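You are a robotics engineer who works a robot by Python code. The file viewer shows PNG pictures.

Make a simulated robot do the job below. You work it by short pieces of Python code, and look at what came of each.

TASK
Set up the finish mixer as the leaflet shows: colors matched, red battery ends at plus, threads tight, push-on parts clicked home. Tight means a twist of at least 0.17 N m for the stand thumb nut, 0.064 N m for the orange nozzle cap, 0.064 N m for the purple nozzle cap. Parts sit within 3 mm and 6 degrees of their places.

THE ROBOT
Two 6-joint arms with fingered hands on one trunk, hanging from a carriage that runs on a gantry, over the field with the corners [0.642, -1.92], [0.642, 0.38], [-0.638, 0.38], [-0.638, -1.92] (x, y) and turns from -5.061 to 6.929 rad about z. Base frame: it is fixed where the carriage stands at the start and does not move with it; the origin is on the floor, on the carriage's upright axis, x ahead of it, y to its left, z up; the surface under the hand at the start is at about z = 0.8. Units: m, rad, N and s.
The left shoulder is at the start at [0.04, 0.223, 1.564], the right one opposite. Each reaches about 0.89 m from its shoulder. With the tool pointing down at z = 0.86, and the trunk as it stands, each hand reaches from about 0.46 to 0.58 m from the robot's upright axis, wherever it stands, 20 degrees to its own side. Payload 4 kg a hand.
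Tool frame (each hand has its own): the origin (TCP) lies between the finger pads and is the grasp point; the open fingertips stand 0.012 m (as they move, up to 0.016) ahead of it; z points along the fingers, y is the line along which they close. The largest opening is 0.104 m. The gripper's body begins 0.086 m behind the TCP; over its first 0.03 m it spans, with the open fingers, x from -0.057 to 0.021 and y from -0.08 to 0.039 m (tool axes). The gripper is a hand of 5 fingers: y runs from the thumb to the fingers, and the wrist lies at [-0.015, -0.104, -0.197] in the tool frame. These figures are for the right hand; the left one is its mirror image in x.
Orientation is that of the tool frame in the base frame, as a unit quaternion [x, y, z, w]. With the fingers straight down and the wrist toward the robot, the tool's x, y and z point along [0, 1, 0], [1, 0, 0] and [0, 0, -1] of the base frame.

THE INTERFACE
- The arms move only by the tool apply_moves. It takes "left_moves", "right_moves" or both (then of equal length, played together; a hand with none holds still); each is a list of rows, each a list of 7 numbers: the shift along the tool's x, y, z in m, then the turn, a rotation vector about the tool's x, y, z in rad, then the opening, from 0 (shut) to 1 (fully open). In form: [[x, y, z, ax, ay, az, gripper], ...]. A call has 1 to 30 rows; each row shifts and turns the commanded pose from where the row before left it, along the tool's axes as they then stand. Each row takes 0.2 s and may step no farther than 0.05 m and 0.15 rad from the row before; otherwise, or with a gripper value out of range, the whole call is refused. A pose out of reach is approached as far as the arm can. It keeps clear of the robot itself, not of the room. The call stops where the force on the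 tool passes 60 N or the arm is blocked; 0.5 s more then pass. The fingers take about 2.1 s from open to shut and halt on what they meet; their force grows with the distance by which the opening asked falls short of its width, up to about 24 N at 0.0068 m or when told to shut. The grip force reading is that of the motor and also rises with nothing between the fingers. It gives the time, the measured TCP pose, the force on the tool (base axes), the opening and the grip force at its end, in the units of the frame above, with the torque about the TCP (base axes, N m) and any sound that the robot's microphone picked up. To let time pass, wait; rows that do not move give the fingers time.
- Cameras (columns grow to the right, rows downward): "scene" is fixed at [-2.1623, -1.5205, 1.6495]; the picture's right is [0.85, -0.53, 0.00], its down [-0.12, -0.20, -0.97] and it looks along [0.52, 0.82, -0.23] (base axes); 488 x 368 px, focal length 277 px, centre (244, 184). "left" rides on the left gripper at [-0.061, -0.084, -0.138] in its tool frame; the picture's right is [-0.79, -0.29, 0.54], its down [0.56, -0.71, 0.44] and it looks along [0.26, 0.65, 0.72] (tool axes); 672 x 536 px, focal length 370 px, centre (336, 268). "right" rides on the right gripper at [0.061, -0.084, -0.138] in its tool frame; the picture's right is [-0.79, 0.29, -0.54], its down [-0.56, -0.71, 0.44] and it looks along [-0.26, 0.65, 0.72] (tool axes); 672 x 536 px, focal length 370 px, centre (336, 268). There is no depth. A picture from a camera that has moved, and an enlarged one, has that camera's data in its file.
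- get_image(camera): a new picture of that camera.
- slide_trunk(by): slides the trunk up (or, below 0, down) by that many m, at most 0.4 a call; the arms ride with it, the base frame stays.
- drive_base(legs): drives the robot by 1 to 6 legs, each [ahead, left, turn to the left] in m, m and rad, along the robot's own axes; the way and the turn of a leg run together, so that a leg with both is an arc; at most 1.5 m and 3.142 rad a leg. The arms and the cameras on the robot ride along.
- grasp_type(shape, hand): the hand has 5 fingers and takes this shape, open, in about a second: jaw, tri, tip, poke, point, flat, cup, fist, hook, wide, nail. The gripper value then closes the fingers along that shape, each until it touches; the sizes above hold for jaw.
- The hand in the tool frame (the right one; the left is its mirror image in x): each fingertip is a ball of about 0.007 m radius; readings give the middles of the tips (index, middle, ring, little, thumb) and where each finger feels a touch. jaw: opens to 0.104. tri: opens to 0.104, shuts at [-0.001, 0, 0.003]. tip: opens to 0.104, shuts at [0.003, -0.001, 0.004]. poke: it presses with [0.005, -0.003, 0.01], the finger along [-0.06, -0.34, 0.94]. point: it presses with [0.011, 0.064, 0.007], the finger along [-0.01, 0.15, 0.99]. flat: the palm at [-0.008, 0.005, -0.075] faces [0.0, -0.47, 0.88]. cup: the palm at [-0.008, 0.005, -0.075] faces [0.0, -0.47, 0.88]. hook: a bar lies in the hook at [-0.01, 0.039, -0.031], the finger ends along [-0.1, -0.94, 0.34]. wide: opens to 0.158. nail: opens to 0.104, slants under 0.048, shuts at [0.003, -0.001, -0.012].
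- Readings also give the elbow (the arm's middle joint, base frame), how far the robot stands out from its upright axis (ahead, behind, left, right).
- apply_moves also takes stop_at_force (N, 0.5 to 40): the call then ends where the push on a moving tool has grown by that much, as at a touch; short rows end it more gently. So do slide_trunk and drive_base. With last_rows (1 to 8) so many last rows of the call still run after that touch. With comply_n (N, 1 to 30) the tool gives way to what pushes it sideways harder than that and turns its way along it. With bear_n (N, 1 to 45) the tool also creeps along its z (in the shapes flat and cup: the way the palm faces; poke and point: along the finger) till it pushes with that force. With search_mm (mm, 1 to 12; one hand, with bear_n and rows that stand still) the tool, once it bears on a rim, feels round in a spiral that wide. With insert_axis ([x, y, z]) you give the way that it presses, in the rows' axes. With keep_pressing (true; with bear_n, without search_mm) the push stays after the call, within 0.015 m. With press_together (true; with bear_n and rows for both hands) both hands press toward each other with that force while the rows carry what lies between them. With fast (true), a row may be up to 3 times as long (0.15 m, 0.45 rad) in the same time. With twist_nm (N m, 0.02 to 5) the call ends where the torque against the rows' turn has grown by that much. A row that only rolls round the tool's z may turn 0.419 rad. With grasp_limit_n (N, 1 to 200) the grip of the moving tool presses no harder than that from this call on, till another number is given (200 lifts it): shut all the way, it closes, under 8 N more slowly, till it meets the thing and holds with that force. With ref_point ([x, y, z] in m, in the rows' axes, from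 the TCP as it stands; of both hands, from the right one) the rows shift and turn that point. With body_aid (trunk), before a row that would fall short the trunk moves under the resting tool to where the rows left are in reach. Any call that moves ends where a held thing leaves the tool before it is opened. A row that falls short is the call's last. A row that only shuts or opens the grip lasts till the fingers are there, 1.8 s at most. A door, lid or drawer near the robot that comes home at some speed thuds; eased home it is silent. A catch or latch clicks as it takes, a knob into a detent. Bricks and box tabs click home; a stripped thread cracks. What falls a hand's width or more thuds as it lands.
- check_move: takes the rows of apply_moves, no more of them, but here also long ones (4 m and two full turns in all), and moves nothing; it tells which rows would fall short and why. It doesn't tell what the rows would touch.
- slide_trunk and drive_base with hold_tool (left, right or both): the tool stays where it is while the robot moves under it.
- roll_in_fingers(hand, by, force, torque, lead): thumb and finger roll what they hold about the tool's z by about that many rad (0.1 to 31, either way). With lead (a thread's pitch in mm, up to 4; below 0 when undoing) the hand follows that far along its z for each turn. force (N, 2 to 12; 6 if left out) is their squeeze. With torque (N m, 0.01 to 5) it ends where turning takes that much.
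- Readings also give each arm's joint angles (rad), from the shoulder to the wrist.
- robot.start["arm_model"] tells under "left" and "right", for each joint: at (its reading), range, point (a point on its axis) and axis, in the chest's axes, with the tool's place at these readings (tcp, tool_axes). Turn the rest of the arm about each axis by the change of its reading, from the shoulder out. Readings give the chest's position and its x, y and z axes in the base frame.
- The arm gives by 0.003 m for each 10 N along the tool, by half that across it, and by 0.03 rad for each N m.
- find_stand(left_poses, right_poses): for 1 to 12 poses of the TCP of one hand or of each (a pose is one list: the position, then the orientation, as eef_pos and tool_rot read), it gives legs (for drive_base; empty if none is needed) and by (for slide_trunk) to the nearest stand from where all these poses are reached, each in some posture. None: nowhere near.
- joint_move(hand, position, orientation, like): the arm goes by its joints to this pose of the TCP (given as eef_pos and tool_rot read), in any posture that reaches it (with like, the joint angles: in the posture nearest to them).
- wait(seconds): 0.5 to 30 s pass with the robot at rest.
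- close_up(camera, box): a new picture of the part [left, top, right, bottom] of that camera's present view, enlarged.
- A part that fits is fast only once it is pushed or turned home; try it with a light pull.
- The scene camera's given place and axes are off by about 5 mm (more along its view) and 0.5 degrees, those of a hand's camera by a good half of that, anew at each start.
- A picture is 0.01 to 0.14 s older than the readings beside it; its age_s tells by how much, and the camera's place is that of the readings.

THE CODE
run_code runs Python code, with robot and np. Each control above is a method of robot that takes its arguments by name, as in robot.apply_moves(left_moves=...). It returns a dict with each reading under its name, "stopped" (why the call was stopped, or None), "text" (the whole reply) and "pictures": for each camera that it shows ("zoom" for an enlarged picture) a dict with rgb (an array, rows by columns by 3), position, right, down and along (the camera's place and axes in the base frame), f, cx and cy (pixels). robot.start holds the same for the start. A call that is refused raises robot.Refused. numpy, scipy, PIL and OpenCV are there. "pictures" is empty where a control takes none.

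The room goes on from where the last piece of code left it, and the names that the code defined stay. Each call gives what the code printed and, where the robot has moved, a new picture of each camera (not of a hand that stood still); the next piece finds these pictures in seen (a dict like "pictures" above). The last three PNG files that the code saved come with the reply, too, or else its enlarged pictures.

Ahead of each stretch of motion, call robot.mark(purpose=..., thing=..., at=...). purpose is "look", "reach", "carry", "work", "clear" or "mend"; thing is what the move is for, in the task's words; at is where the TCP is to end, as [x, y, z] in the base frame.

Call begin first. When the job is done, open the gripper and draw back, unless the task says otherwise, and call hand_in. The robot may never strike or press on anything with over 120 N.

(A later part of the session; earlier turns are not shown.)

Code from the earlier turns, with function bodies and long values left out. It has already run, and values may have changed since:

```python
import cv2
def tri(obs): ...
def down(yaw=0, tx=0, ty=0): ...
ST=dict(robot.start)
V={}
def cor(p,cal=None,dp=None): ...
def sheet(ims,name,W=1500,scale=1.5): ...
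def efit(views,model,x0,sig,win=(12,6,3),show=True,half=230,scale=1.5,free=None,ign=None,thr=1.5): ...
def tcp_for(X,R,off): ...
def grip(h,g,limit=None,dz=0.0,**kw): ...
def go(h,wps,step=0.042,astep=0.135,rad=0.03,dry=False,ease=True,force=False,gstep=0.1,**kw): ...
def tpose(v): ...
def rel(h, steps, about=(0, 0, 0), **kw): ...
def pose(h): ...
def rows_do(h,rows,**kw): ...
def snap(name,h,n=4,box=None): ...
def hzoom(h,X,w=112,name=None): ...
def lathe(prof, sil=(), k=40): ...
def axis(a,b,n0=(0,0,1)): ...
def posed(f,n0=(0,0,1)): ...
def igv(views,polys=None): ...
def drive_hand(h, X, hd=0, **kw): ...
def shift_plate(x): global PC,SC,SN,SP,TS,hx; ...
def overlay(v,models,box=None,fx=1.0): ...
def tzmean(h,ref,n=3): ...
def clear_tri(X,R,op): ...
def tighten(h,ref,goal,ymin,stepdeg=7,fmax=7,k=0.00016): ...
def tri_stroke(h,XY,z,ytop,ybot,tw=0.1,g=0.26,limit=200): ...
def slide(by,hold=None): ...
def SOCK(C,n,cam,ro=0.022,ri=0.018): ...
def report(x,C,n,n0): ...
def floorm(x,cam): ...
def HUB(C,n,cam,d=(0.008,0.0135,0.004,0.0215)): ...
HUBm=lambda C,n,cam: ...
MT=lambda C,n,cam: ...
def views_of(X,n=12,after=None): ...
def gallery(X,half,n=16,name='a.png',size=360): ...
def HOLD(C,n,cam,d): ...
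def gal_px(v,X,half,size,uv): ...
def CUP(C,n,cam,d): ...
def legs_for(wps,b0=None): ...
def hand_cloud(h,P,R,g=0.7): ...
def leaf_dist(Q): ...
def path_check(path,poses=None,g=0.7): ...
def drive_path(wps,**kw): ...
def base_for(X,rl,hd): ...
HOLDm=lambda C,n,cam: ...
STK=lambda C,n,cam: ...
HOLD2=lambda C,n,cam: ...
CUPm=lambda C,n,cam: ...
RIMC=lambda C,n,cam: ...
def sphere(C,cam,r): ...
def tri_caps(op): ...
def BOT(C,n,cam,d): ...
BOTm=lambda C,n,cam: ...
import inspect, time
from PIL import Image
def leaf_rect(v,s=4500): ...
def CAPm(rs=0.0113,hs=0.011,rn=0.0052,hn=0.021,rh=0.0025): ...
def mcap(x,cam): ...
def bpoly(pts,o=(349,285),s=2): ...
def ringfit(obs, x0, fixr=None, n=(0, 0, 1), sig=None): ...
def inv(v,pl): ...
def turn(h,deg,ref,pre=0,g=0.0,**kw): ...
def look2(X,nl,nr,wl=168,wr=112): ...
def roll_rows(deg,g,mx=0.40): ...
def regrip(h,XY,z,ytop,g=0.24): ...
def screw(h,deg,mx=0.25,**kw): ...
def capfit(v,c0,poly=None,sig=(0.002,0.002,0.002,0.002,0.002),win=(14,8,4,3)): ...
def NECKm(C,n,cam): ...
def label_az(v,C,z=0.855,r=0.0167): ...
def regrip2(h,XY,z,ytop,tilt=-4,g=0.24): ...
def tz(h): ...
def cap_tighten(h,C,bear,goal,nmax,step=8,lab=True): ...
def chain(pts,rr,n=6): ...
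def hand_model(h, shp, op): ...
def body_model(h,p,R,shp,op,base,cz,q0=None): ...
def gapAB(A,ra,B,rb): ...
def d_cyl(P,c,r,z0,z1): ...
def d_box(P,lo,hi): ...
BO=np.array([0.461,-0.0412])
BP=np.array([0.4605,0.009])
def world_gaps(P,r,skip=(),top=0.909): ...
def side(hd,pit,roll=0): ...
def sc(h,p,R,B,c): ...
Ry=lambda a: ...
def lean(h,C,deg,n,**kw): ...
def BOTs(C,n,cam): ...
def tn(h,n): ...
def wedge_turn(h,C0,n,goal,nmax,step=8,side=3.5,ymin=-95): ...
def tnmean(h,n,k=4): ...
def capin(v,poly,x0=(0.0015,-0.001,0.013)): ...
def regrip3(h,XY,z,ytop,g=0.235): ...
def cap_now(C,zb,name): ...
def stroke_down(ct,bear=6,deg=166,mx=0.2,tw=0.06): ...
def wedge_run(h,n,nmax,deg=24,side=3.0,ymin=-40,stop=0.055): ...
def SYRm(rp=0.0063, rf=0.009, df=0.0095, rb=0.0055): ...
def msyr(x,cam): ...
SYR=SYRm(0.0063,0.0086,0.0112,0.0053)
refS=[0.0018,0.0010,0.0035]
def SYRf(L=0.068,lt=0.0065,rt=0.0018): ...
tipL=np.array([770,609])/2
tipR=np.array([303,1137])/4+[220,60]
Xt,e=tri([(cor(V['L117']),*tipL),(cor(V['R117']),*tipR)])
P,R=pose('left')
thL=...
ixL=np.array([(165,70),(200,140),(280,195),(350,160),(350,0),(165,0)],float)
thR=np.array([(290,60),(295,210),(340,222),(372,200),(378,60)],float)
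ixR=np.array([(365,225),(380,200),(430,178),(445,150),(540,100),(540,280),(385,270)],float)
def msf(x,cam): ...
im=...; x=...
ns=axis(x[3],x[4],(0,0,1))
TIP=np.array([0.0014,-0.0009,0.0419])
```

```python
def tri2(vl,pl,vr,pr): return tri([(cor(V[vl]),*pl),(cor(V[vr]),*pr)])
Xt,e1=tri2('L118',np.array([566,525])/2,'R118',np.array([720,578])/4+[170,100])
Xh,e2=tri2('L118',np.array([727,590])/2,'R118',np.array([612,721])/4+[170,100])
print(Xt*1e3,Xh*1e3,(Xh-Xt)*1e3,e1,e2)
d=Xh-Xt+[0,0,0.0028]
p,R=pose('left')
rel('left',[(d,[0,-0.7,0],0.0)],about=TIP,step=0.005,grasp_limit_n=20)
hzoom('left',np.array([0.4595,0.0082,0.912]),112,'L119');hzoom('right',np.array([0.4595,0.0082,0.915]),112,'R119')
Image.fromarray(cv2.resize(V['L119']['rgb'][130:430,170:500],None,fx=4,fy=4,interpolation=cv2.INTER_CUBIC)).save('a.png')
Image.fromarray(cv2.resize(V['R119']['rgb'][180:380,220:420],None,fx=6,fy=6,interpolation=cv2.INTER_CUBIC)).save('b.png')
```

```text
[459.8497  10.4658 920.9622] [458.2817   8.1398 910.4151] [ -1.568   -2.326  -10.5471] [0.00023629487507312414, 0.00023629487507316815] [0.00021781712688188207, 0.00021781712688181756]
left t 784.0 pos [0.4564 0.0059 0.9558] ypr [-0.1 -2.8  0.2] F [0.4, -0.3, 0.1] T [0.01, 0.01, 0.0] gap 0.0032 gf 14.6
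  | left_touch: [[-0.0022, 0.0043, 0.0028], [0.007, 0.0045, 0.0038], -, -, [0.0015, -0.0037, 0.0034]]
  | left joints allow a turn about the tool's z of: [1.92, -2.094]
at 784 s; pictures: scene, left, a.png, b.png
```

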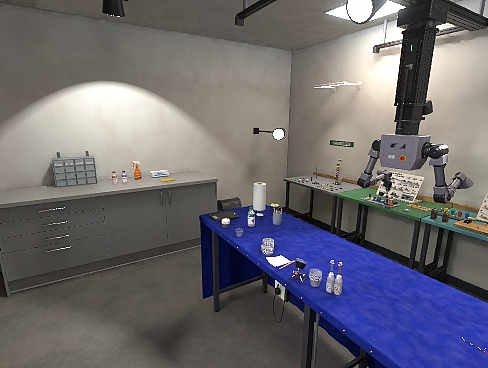

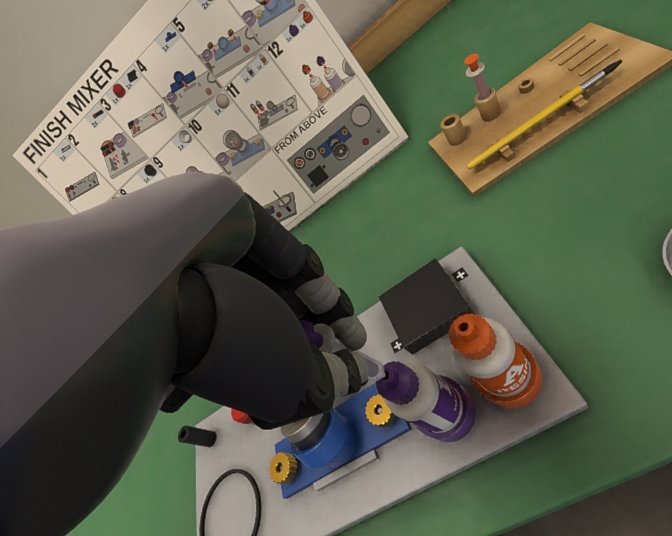

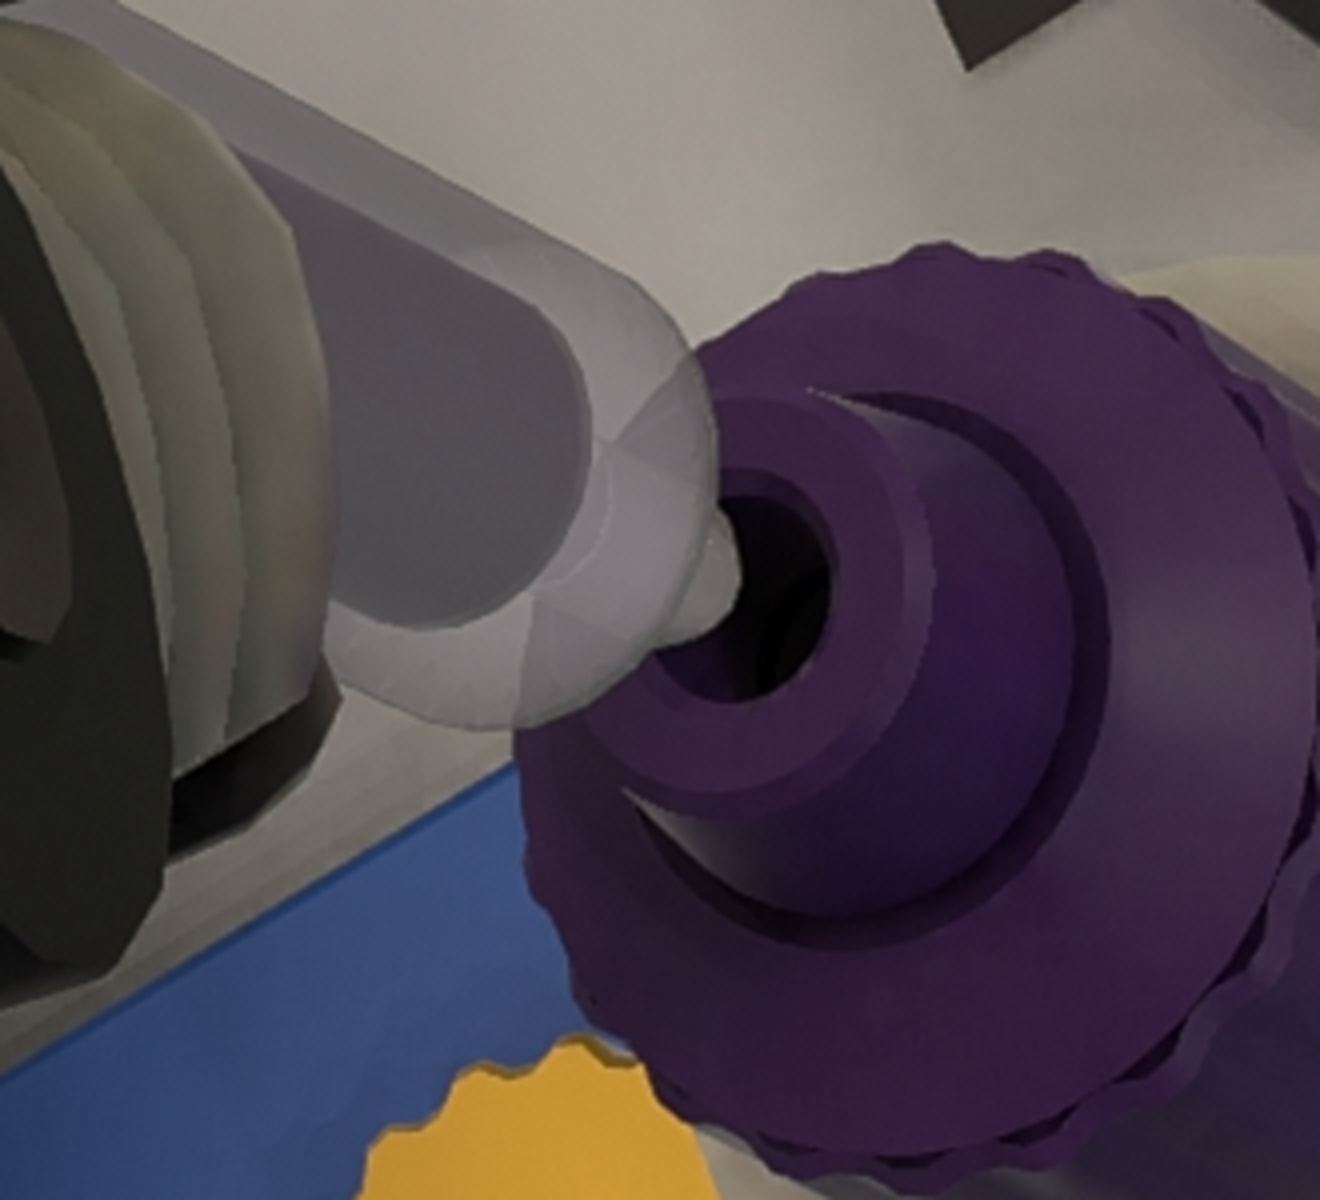

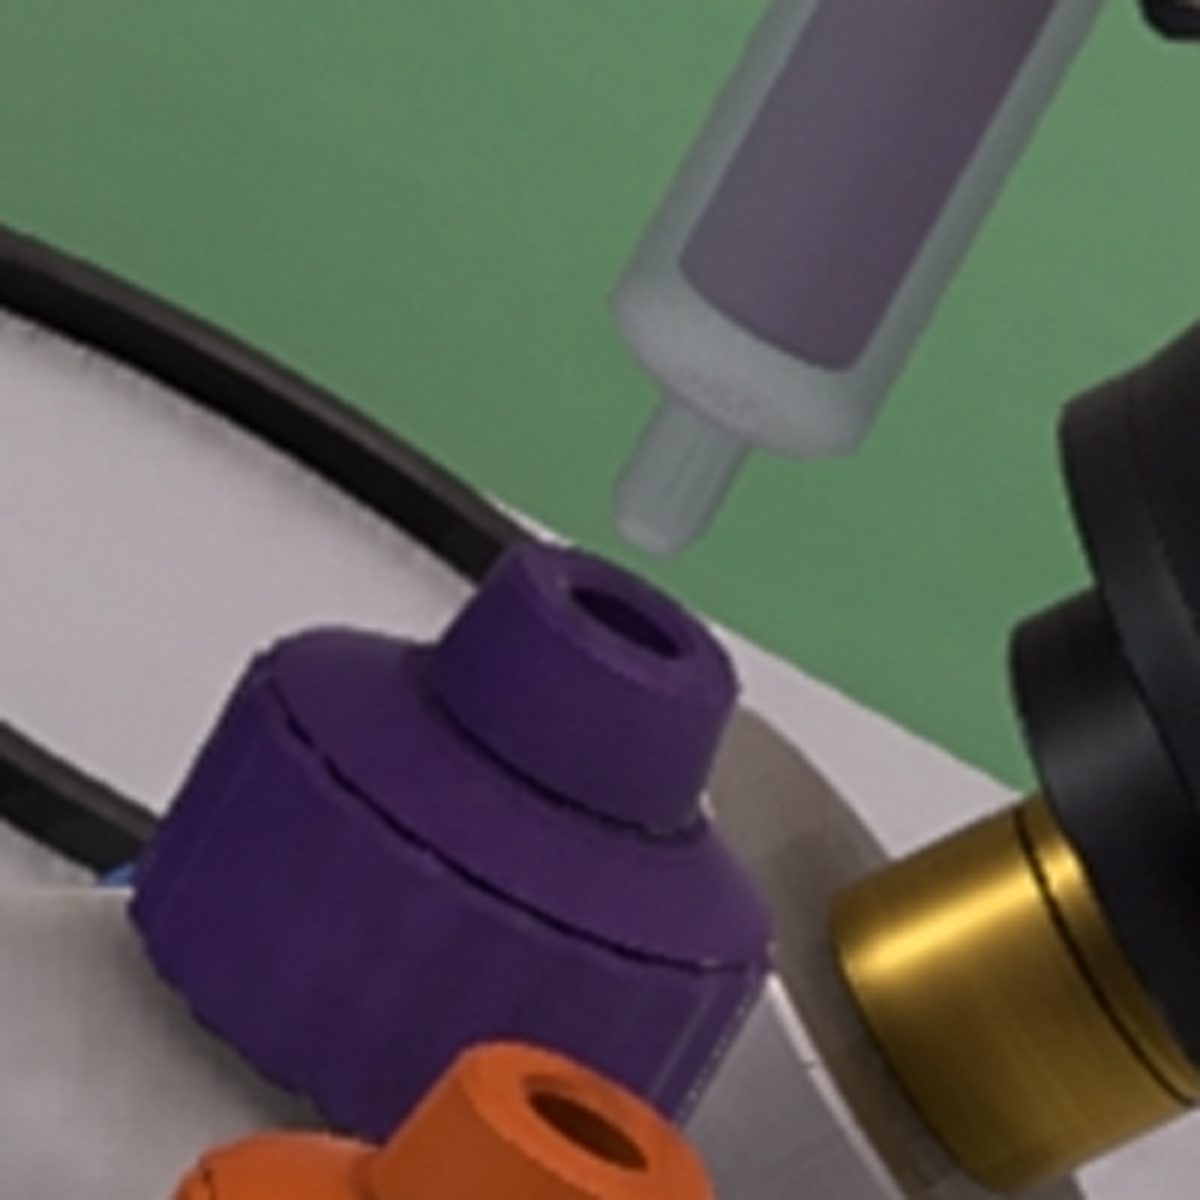

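```python
Xt,e1=tri2('L119',np.array([674,570])/4+[170,130],'R119',np.array([655,533])/6+[220,180])
Xh,e2=tri2('L119',np.array([724,592])/4+[170,130],'R119',np.array([623,615])/6+[220,180])
print((Xh-Xt)*1e3,e1,e2);d=Xh-Xt
z0=pose('left')[0][2]
rel('left',[((d[0],d[1],-0.0012),),((d[0],d[1],-0.0125),)],step=0.0012,ease=False,rad=0.0005,stop_at_force=2.5)
print('sank',z0-pose('left')[0][2]+d[2])
look2(np.array([0.4585,0.008,0.92]),'L120','R120',wl=112)
```

```text
[ 0.6596  0.4022 -3.8019] [0.0002000784554867467, 0.00020007845548675033] [2.9949028033668378e-05, 2.994902803358918e-05]
left t 786.7 pos [0.4575 0.0057 0.9462] ypr [-0.1 -2.9  0.3] F [0.4, 0.4, 1.5] T [0.01, -0.03, -0.03] gap 0.0022 gf 20.0
  STOPPED: stopped in row 11 (left hand): the force on the tool changed by as much as was asked; the commanded pose now lies on the row's line, as far along as the tool got
  | left_touch: [[-0.0019, 0.0037, 0.0037], [0.0068, 0.0057, 0.0049], -, -, [0.0008, -0.003, 0.0032]]
  | left joints allow a turn about the tool's z of: [1.92, -2.094]
  | heard: snap
  | stopped in row 11 (left hand): the force on the tool changed by as much as was asked; the commanded pose now lies on the row's line, as far along as the tool got
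sank 0.005814965889941792
at 787 s; pictures: scene, left, a.png
```

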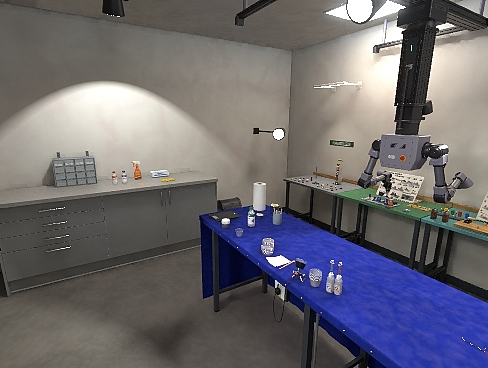

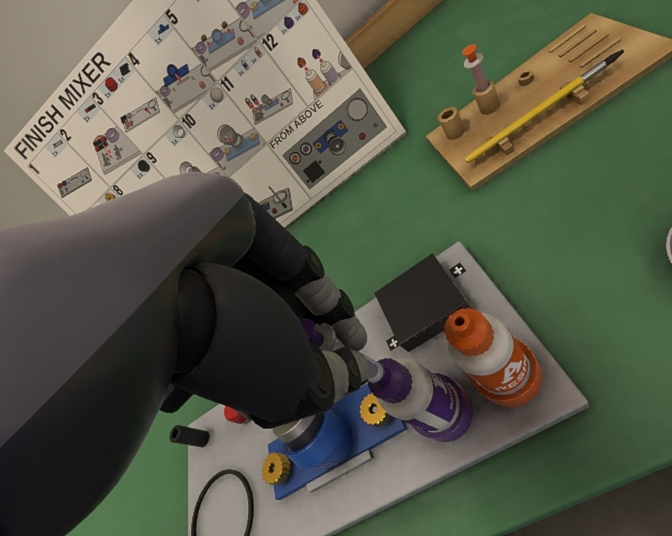

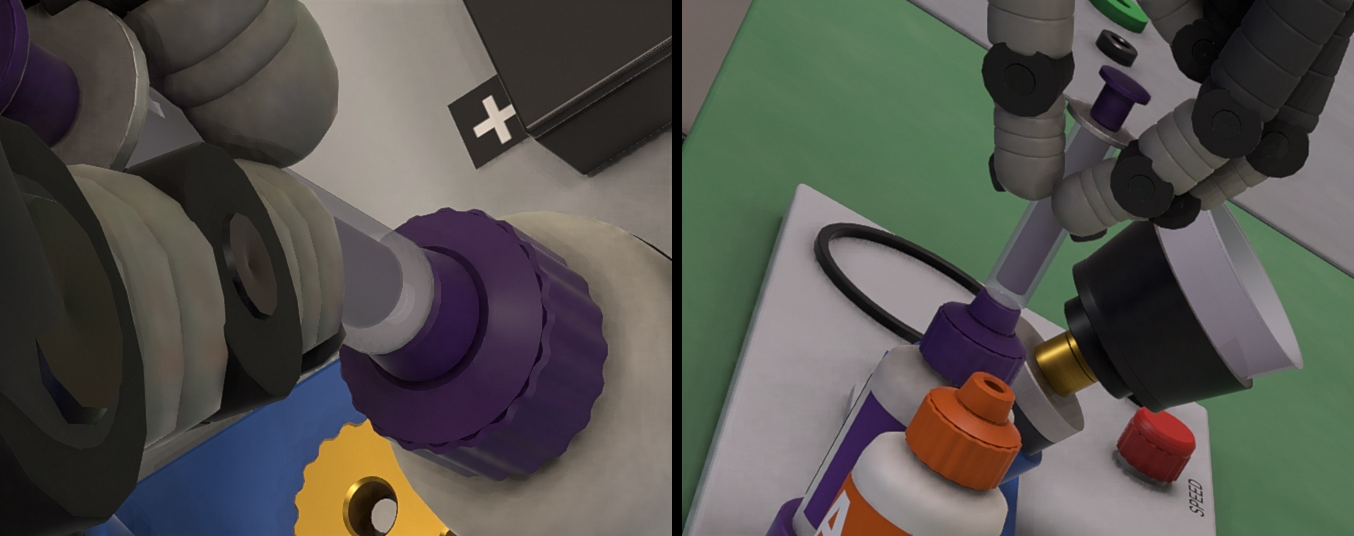

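```python
robot.mark(purpose='work',thing='purple syringe',at=[0.4575,0.0057,0.949])
rows_do('left',[[0,0,-0.0016,0,0,0,0.0]]*2,stop_at_force=2.0)
hzoom('right',np.array([0.4585,0.008,0.92]),112,'R121')
a=V['R120']['rgb'][230:430,190:390];b_=V['R121']['rgb'][230:430,190:390]
sheet([a,b_],'a.png',scale=3)
def shift_of(v0,v1,box):
    A=cv2.cvtColor(V[v0]['rgb'],cv2.COLOR_RGB2GRAY);B=cv2.cvtColor(V[v1]['rgb'],cv2.COLOR_RGB2GRAY);x0,y0,x1,y1=box
    m=cv2.matchTemplate(B[max(0,y0-25):y1+25,x0-25:x1+25],A[y0:y1,x0:x1],cv2.TM_CCOEFF_NORMED);_,s,_,l=cv2.minMaxLoc(m);return (l[0]-25,l[1]-min(25,y0),round(s,2))
print('cap',shift_of('R120','R121',(240,295,345,365)),'plunger',shift_of('R120','R121',(400,60,480,135)),'orange',shift_of('R120','R121',(225,375,340,480)))
```

```text
left t 787.4 pos [0.4571 0.0059 0.9493] ypr [-0.1 -2.8  0.3] F [0.4, 0.1, -0.3] T [0.0, 0.02, 0.0] gap 0.0016 gf 13.9
  | left_touch: [[-0.0016, 0.0044, 0.0029], [0.0073, 0.0048, 0.0048], -, -, [0.0011, -0.0024, 0.0027]]
  | left joints allow a turn about the tool's z of: [1.92, -2.094]
cap (5, -8, 0.91) plunger (2, -11, 0.91) orange (1, 1, 0.8)
at 787 s; pictures: scene, left, a.png
```

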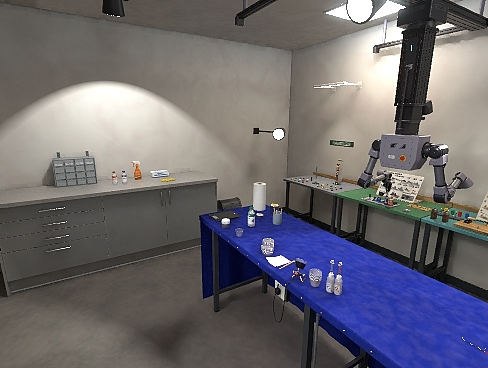

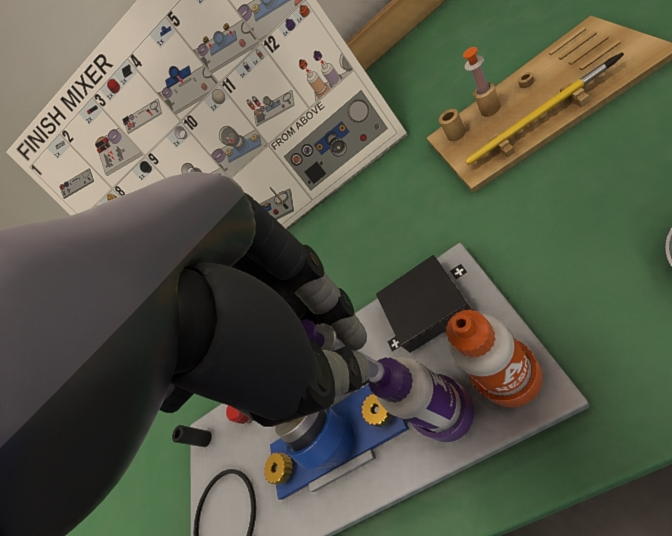

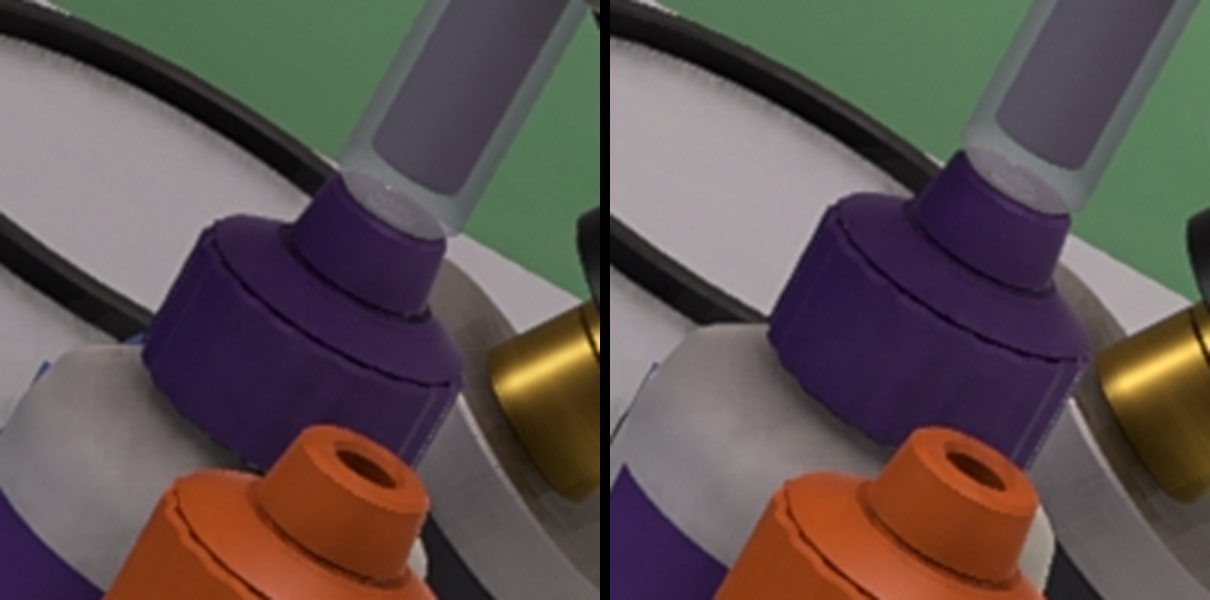

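```python
rows_do('left',[[0,0,0.0015,0,0,0,0.0]]*3,stop_at_force=1.5)
robot.mark(purpose='clear',thing='purple syringe',at=[0.457,0.006,0.998])
ST['left_touch']=None
grip('left',0.31);print(ST['left_touch'])
for y in range(-60,61,15):
    o=[]
    for op in (0.0,0.015):
        P_,r_=hand_model('left','tri',op);R=down(y,-2);m=9
        for z in (0.9425,0.96,0.98):
            A=P_@R.T+tcp_for([*BO,z],R,refS);m=min(m,(np.minimum(d_cyl(A,BP,0.0086,0.9,0.962),d_cyl(A,BP,0.0063,0.9,0.972))-r_).min())
        o.append(round(m,4))
    print(y,o,end=' | ')
look2(np.array([0.4585,0.008,0.94]),'L121','R122',wr=134)
```

```text
left t 788.8 pos [0.4584 0.0065 0.9466] ypr [-0.  -2.8  0.3] F [-0.3, -0.1, 0.6] T [-0.01, 0.01, -0.02] gap 0.0016 gf 13.8
  STOPPED: stopped in row 3 (left hand): the force on the tool changed by as much as was asked; the commanded pose now lies on the row's line, as far along as the tool got
  | left_touch: [[-0.0011, 0.0035, 0.0038], [0.0063, 0.0048, 0.0052], -, -, [0.0003, -0.0032, 0.0039]]
  | left joints allow a turn about the tool's z of: [1.92, -2.094]
  | stopped in row 3 (left hand): the force on the tool changed by as much as was asked; the commanded pose now lies on the row's line, as far along as the tool got
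left t 790.4 pos [0.4581 0.0064 0.9467] ypr [-0.  -2.9  0.3] F [1.0, -0.7, -0.7] T [0.04, 0.0, -0.02] gap 0.0311 gf 0.0
  | left_mean force: [0.2, -0.02, 0.01]
  | right_mean force: [-0.08, -0.02, -0.04]
  | left joints allow a turn about the tool's z of: [1.92, -2.094]
  tips [-0.0081, 0.023, 0.0038] [0.0097, 0.0225, 0.004] [0.0003, -0.0246, 0.0025]
None
-60 [np.float64(0.0122), np.float64(0.0083)] | -45 [np.float64(0.0191), np.float64(0.0176)] | -30 [np.float64(0.0179), np.float64(0.0179)] | -15 [np.float64(0.0148), np.float64(0.0148)] | 0 [np.float64(0.0142), np.float64(0.0142)] | 15 [np.float64(0.0127), np.float64(0.0127)] | 30 [np.float64(0.0098), np.float64(0.0098)] | 45 [np.float64(0.0097), np.float64(0.0095)] | 60 [np.float64(0.0034), np.float64(-0.0003)] |
at 790 s; pictures: scene, left, a.png
```

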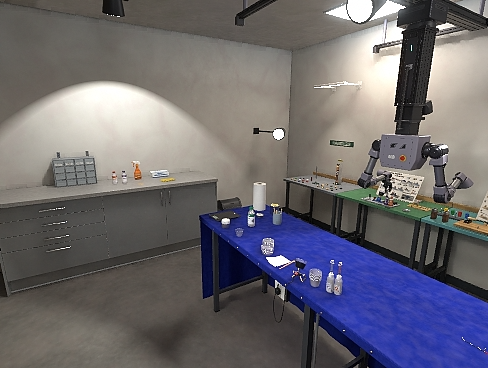

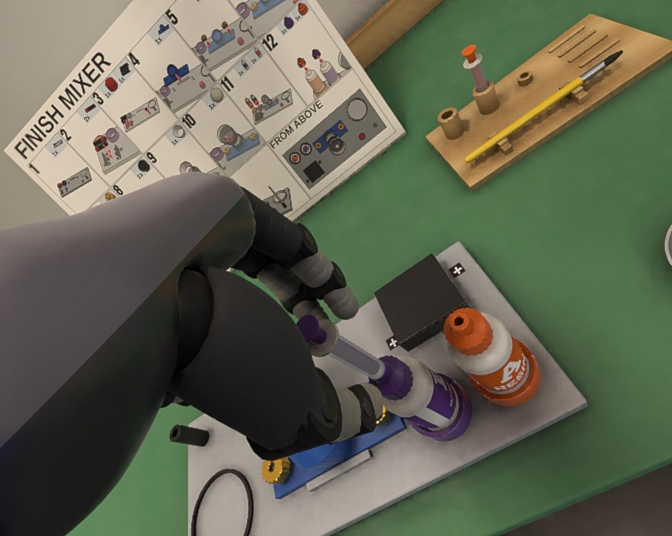

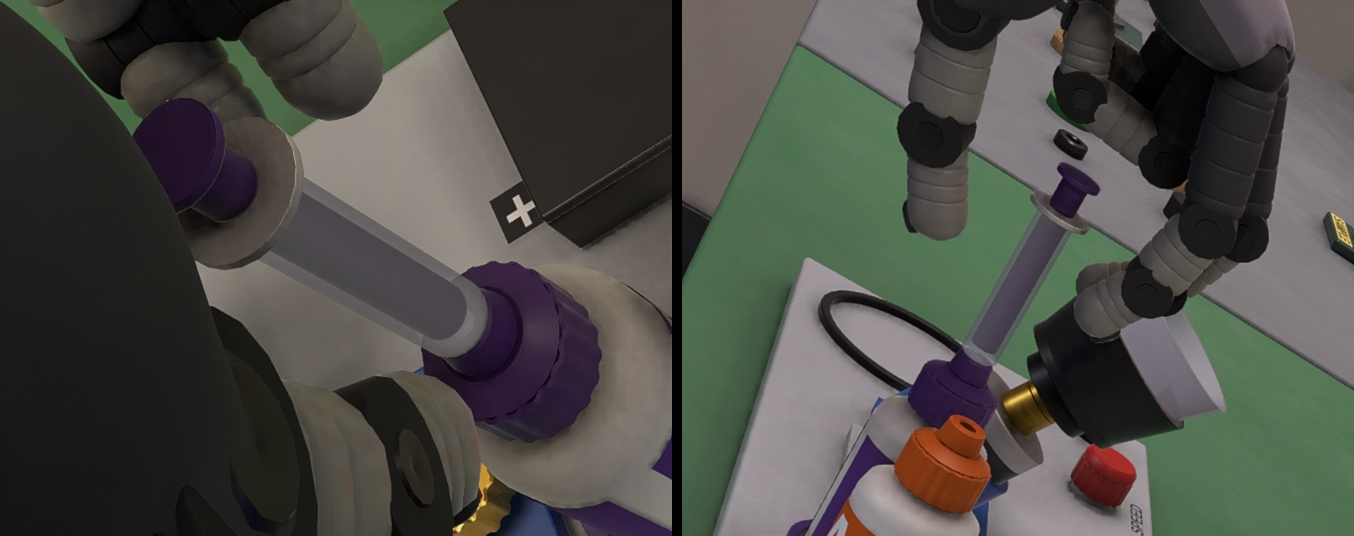

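```python
p,R=pose('left');R1=down(0,-2.7)
go('left',[(np.array([p[0],p[1],0.996]),R1,0.31)])
robot.mark(purpose='reach',thing='orange syringe',at=[0.7014,-0.175,0.853])
drive_hand('left',tcp_for([0.7015,-0.1753,0.99],pose('left')[1],refS))
hzoom('left',np.array([0.7015,-0.1753,0.858]),112,'L122')
x,im=efit(['L122'],posed(SYR),[0.7015,-0.1753,0.876,0,0],[0.002,0.002,0.0005,0.02,0.02],win=(14,8,4,3));print(x*1e3);xs=x
sheet([V['L122']['rgb']]+im,'a.png',scale=1)
```

```text
left t 791.3 pos [0.4572 0.0064 0.9955] ypr [-0.1 -2.6 -0.1] F [-0.2, 0.3, 0.9] T [0.0, -0.01, -0.02] gap 0.0312 gf 0.0
  | left joints allow a turn about the tool's z of: [1.92, -1.92]
base [ 0.2574 -0.5165  0.0038] 1.427 None L [ 0.6972 -0.1769  0.995 ] R [ 0.727  -0.6348  1.0304]
[ 701.0606 -175.5765  874.8629   25.1271   15.8638]
at 794 s; pictures: scene, right, left, a.png
```

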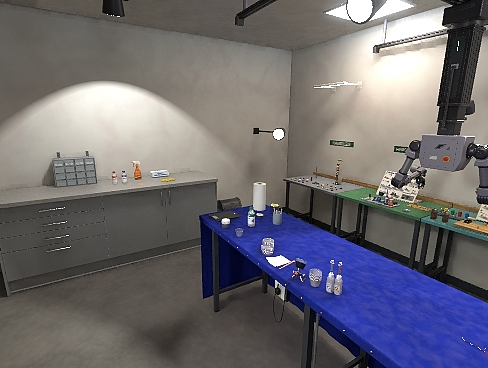

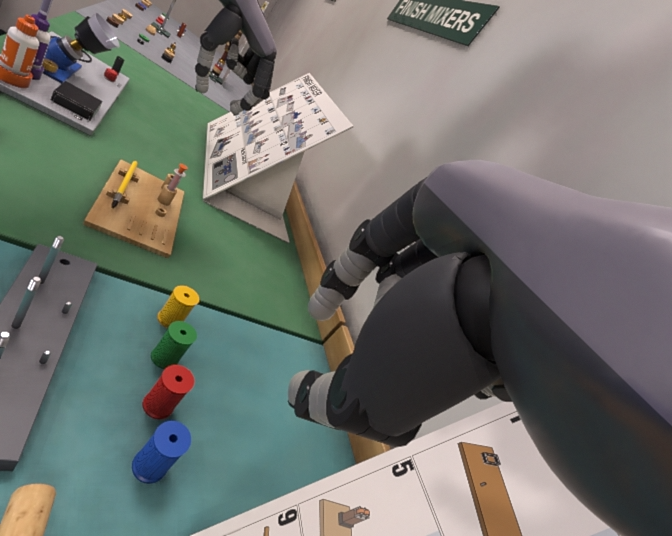

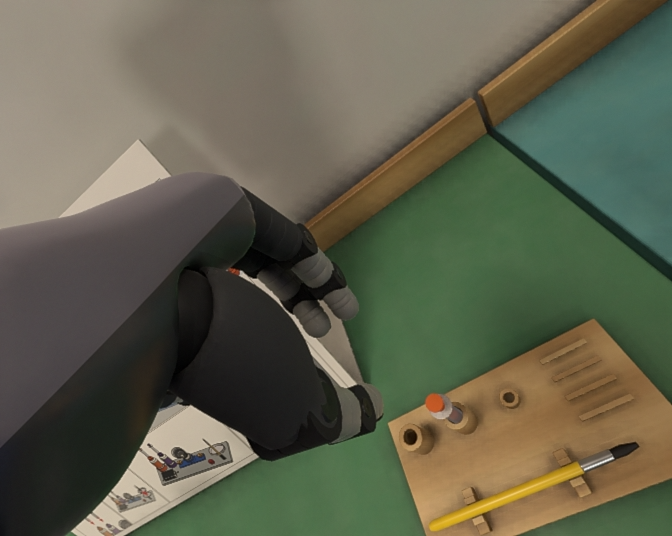

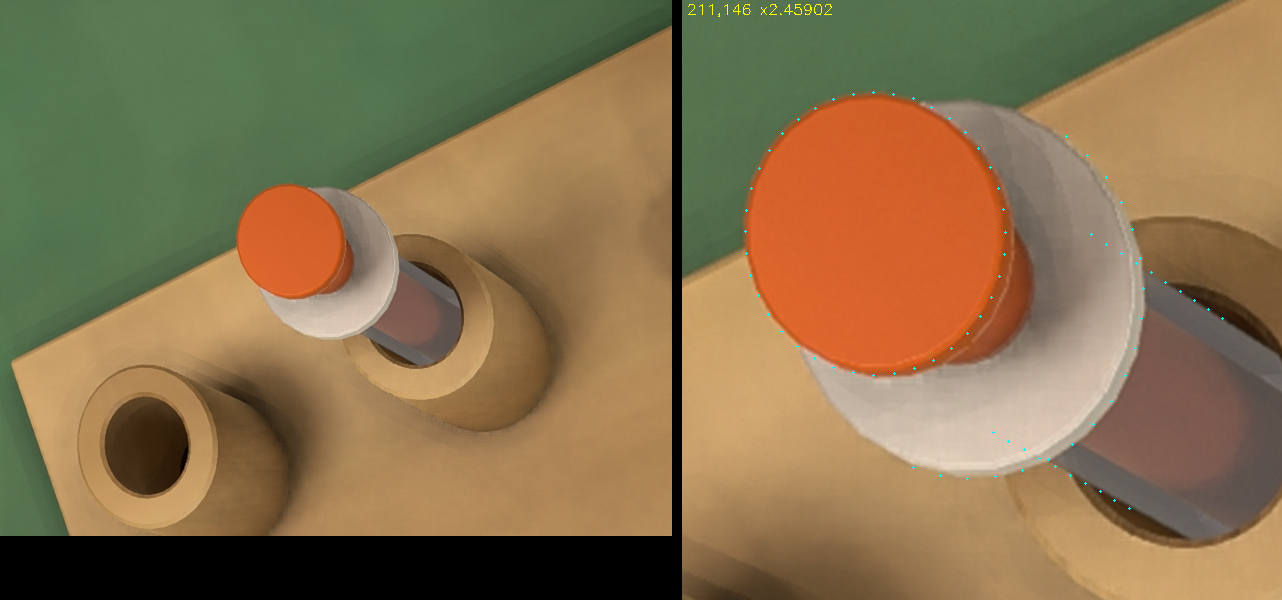

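```python
snap('L123','left');snap('R123','right')
R1=down(0,-2.5);C=np.array([0.7008,-0.1757])
go('left',[(tcp_for([*C,0.92],R1,refS),R1,0.31),(tcp_for([*C,0.849],R1,refS),R1,0.30)],rad=0.02)
hzoom('left',np.array([*C,0.855]),168,'L124');hzoom('right',np.array([*C,0.86]),112,'R124')
x,im=efit(['L124','R124'],posed(SYR),[*C,0.876,0,0],[0.002,0.002,0.001,0.005,0.005],win=(14,8,4,3),ign=igv(['L124','R124'],{'L124':[np.array([(0,0),(90,0),(215,300),(215,536),(0,536)],float)]}));print(x*1e3)
P,R=tpose('L124');cs=R.T@(x[:3]-axis(x[3],x[4],(0,0,1))*0.027-P);print(cs*1e3)
sheet([V['L124']['rgb'],V['R124']['rgb']]+im,'a.png',scale=1)
```

```text
left t 794.9 pos [ 0.7005 -0.1777  0.852 ] ypr [-0.  -2.5 -0.1] F [-0.4, 0.2, 0.1] T [-0.01, -0.02, 0.01] gap 0.0308 gf 0.1
  | left joints allow a turn about the tool's z of: [2.793, -2.967]
[ 700.6867 -174.9313  875.3733   -2.4583    0.0708]
[2.7482 0.1027 3.6421]
at 795 s; pictures: scene, left, a.png
```

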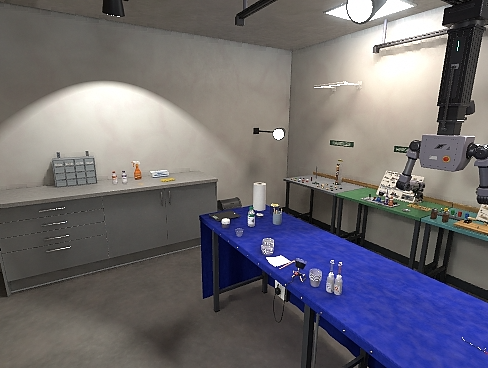

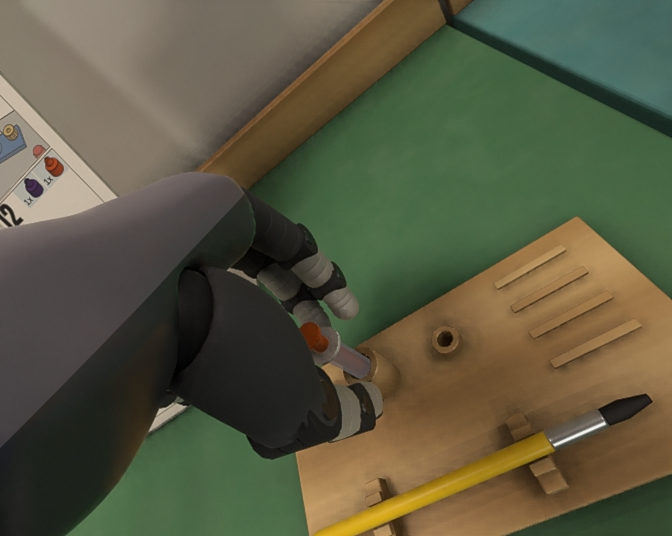

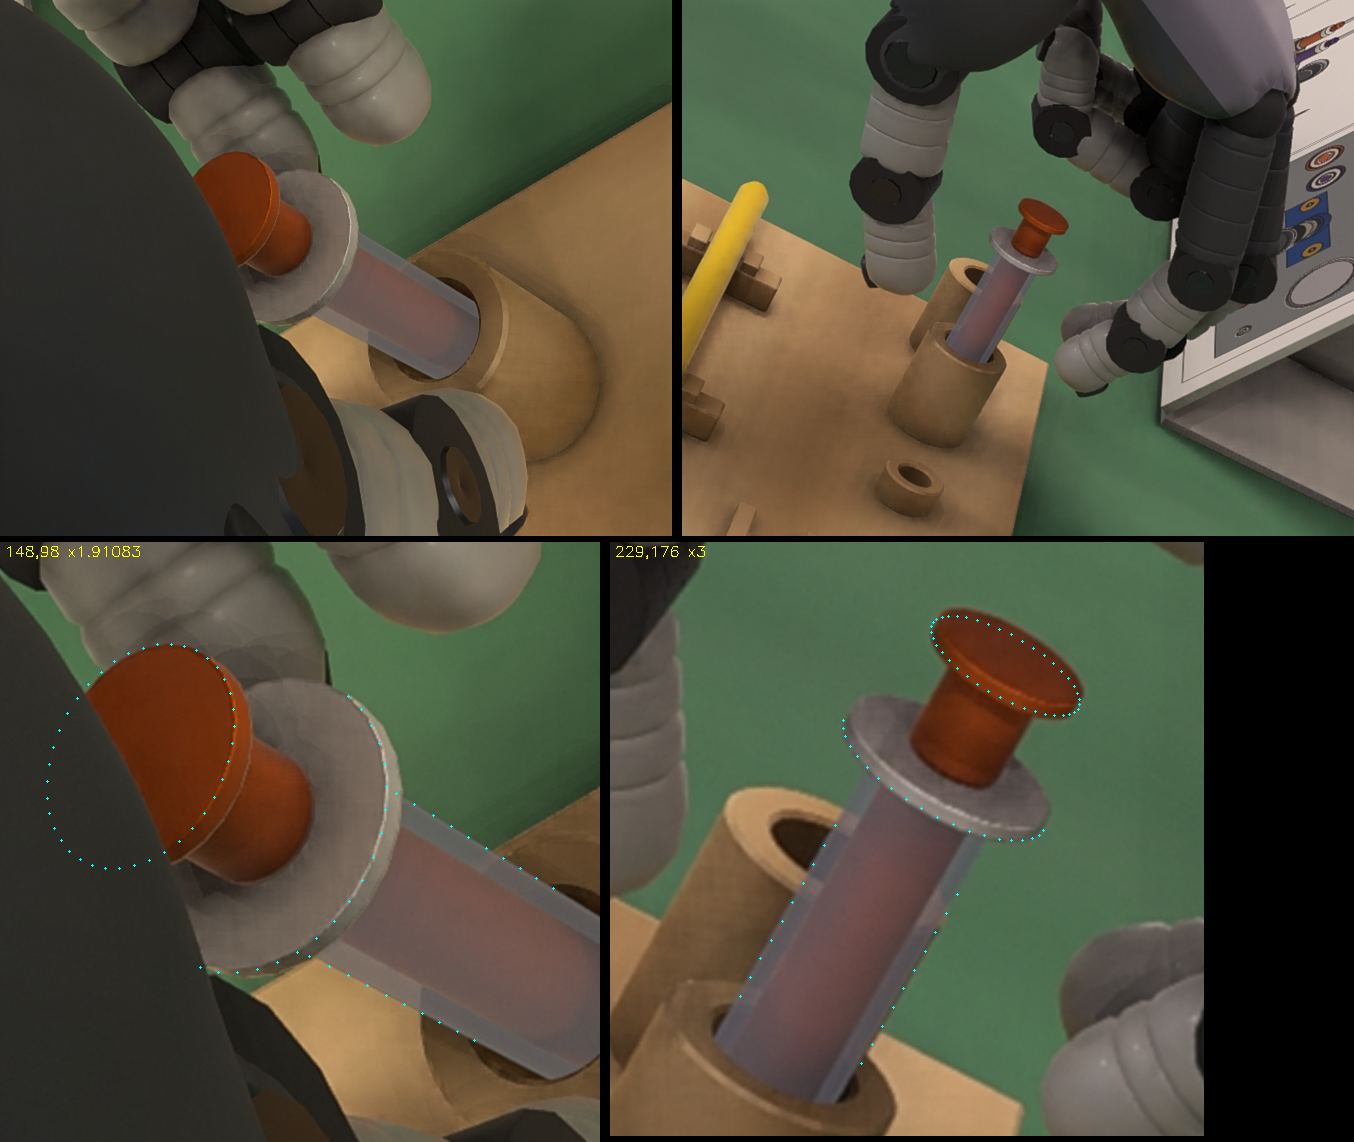

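```python
snap('L125','left')
ST['left_touch']=None
rows_do('left',[[0.0005,-0.0008,0,0,0,0,0.2]]+[[0,0,0,0,0,0,0.0]]*3,grasp_limit_n=14)
print(ST['left_fingertips'])
if ST['left_touch'] and all(ST['left_touch'][i] for i in (0,1,4)):
    p,R=pose('left')
    robot.mark(purpose='carry',thing='orange syringe',at=[0.46,-0.043,0.946])
    ST['left_touch']=None
    go('left',[(np.array([p[0],p[1],0.964]),R,0.0)],step=0.03)
    P,R=pose('left');look2(P+[0,0,-0.02],'L126','R125',wl=134)
```

```text
left t 797.6 pos [ 0.7    -0.1779  0.851 ] ypr [-0.  -2.5 -0.2] F [-1.2, 1.1, 1.5] T [-0.03, 0.0, -0.01] gap 0.0022 gf 14.0
  | left_mean force: [0.17, -0.09, -0.38]
  | left_touch: [[-0.0008, 0.0032, 0.0048], [0.0072, 0.005, 0.0036], -, -, [0.0012, -0.0039, 0.0029]]
  | right_mean force: [0.01, 0.03, -0.07]
  | left joints allow a turn about the tool's z of: [2.793, -2.967]
[[-0.0057, 0.0051, 0.0031], [0.0101, 0.0074, 0.0036], [0.0266, -0.006, -0.0634], [0.0419, -0.0088, -0.0688], [-0.0004, -0.0094, 0.0023]]
left t 799.3 pos [ 0.7    -0.1778  0.9662] ypr [ 0.  -2.6 -0.2] F [-0.8, -0.3, 0.6] T [-0.06, 0.01, 0.02] gap 0.0023 gf 13.9
  | left_touch: [[-0.0011, 0.0026, 0.0041], [0.0066, 0.0059, 0.0032], -, -, [0.0014, -0.0043, 0.0031]]
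  | left joints allow a turn about the tool's z of: [1.92, -2.094]
at 799 s; pictures: scene, left, a.png
```

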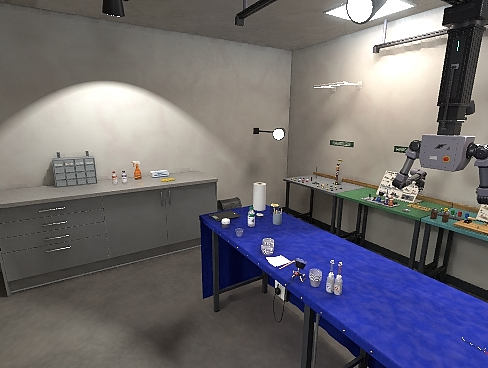

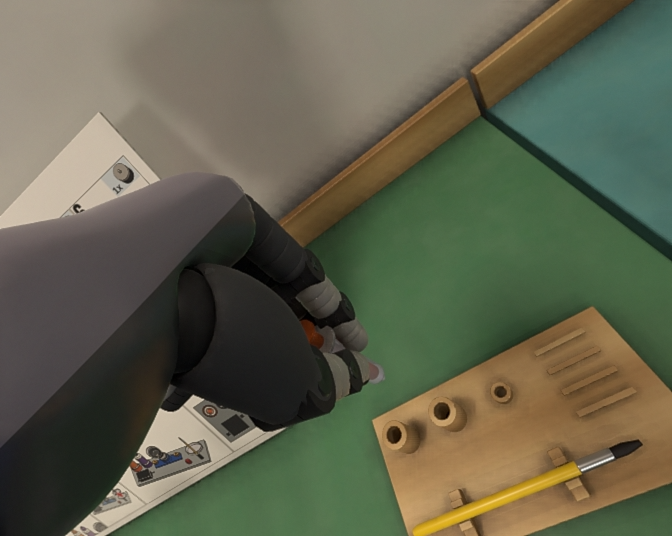

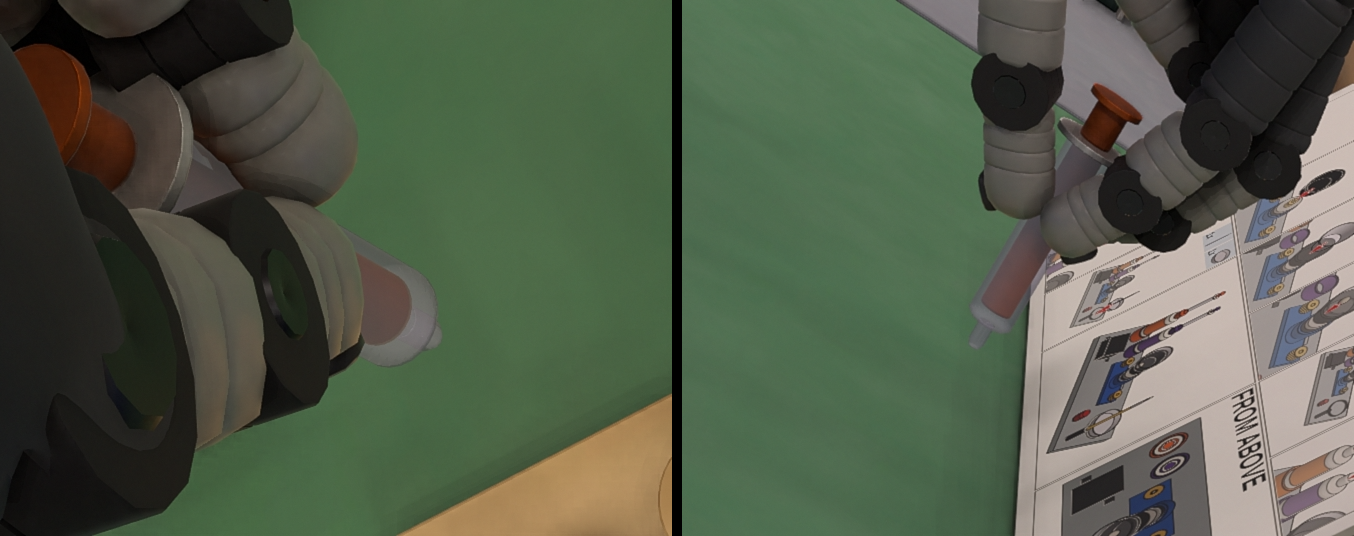

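```python
P,R=pose('left')
Xt,e=tri2('L126',(427,337),'R125',(975-682,344));print(Xt,e,R.T@(Xt-P)*1e3)
x,im=efit(['L126','R125'],msf,[*Xt,0.02,-0.01,0.068],[0.001,0.001,0.001,0.05,0.05,0.0005],win=(12,7,4,3),ign=igv(['L126','R125'],{'L126':[thL,ixL+[8,10]],'R125':[thR,ixR+[-10,-2]]}));print(x*1e3)
ns=axis(x[3],x[4],(0,0,1));TIP=R.T@(x[:3]-P);print('tip tool',TIP*1e3,'axis world deg',np.degrees(ns[:2]))
sheet(im,'c.png',scale=1)
Xo,e=tri2('L118',(0,0),'R118',(0,0)) if False else (None,None)
drive_hand('left',tcp_for([0.4600,-0.0415,0.92],pose('left')[1],TIP))
hzoom('left',np.array([0.46,-0.0415,0.915]),112,'L127');hzoom('right',np.array([0.46,-0.0415,0.915]),112,'R126')
Image.fromarray(cv2.resize(V['L127']['rgb'][130:430,170:500],None,fx=4,fy=4,interpolation=cv2.INTER_CUBIC)).save('a.png')
Image.fromarray(cv2.resize(V['R126']['rgb'][160:360,230:430],None,fx=6,fy=6,interpolation=cv2.INTER_CUBIC)).save('b.png')
```

```text
[ 0.6999 -0.1758  0.9239] [1.5231387048099891e-05, 1.5231387048199518e-05] [ 2.2244 -1.9559 42.3051]
[ 700.0552 -175.9674  923.7838    6.9929   18.8089   67.5991]
tip tool [ 2.0291 -1.8321 42.4097] axis world deg [0.4006 1.0775]
base [ 0.0207 -0.3841  0.0069] 1.4272 None L [ 0.4606 -0.0435  0.9663] R [ 0.4898 -0.5009  1.0299]
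at 801 s; pictures: scene, right, left, c.png, a.png, b.png
```

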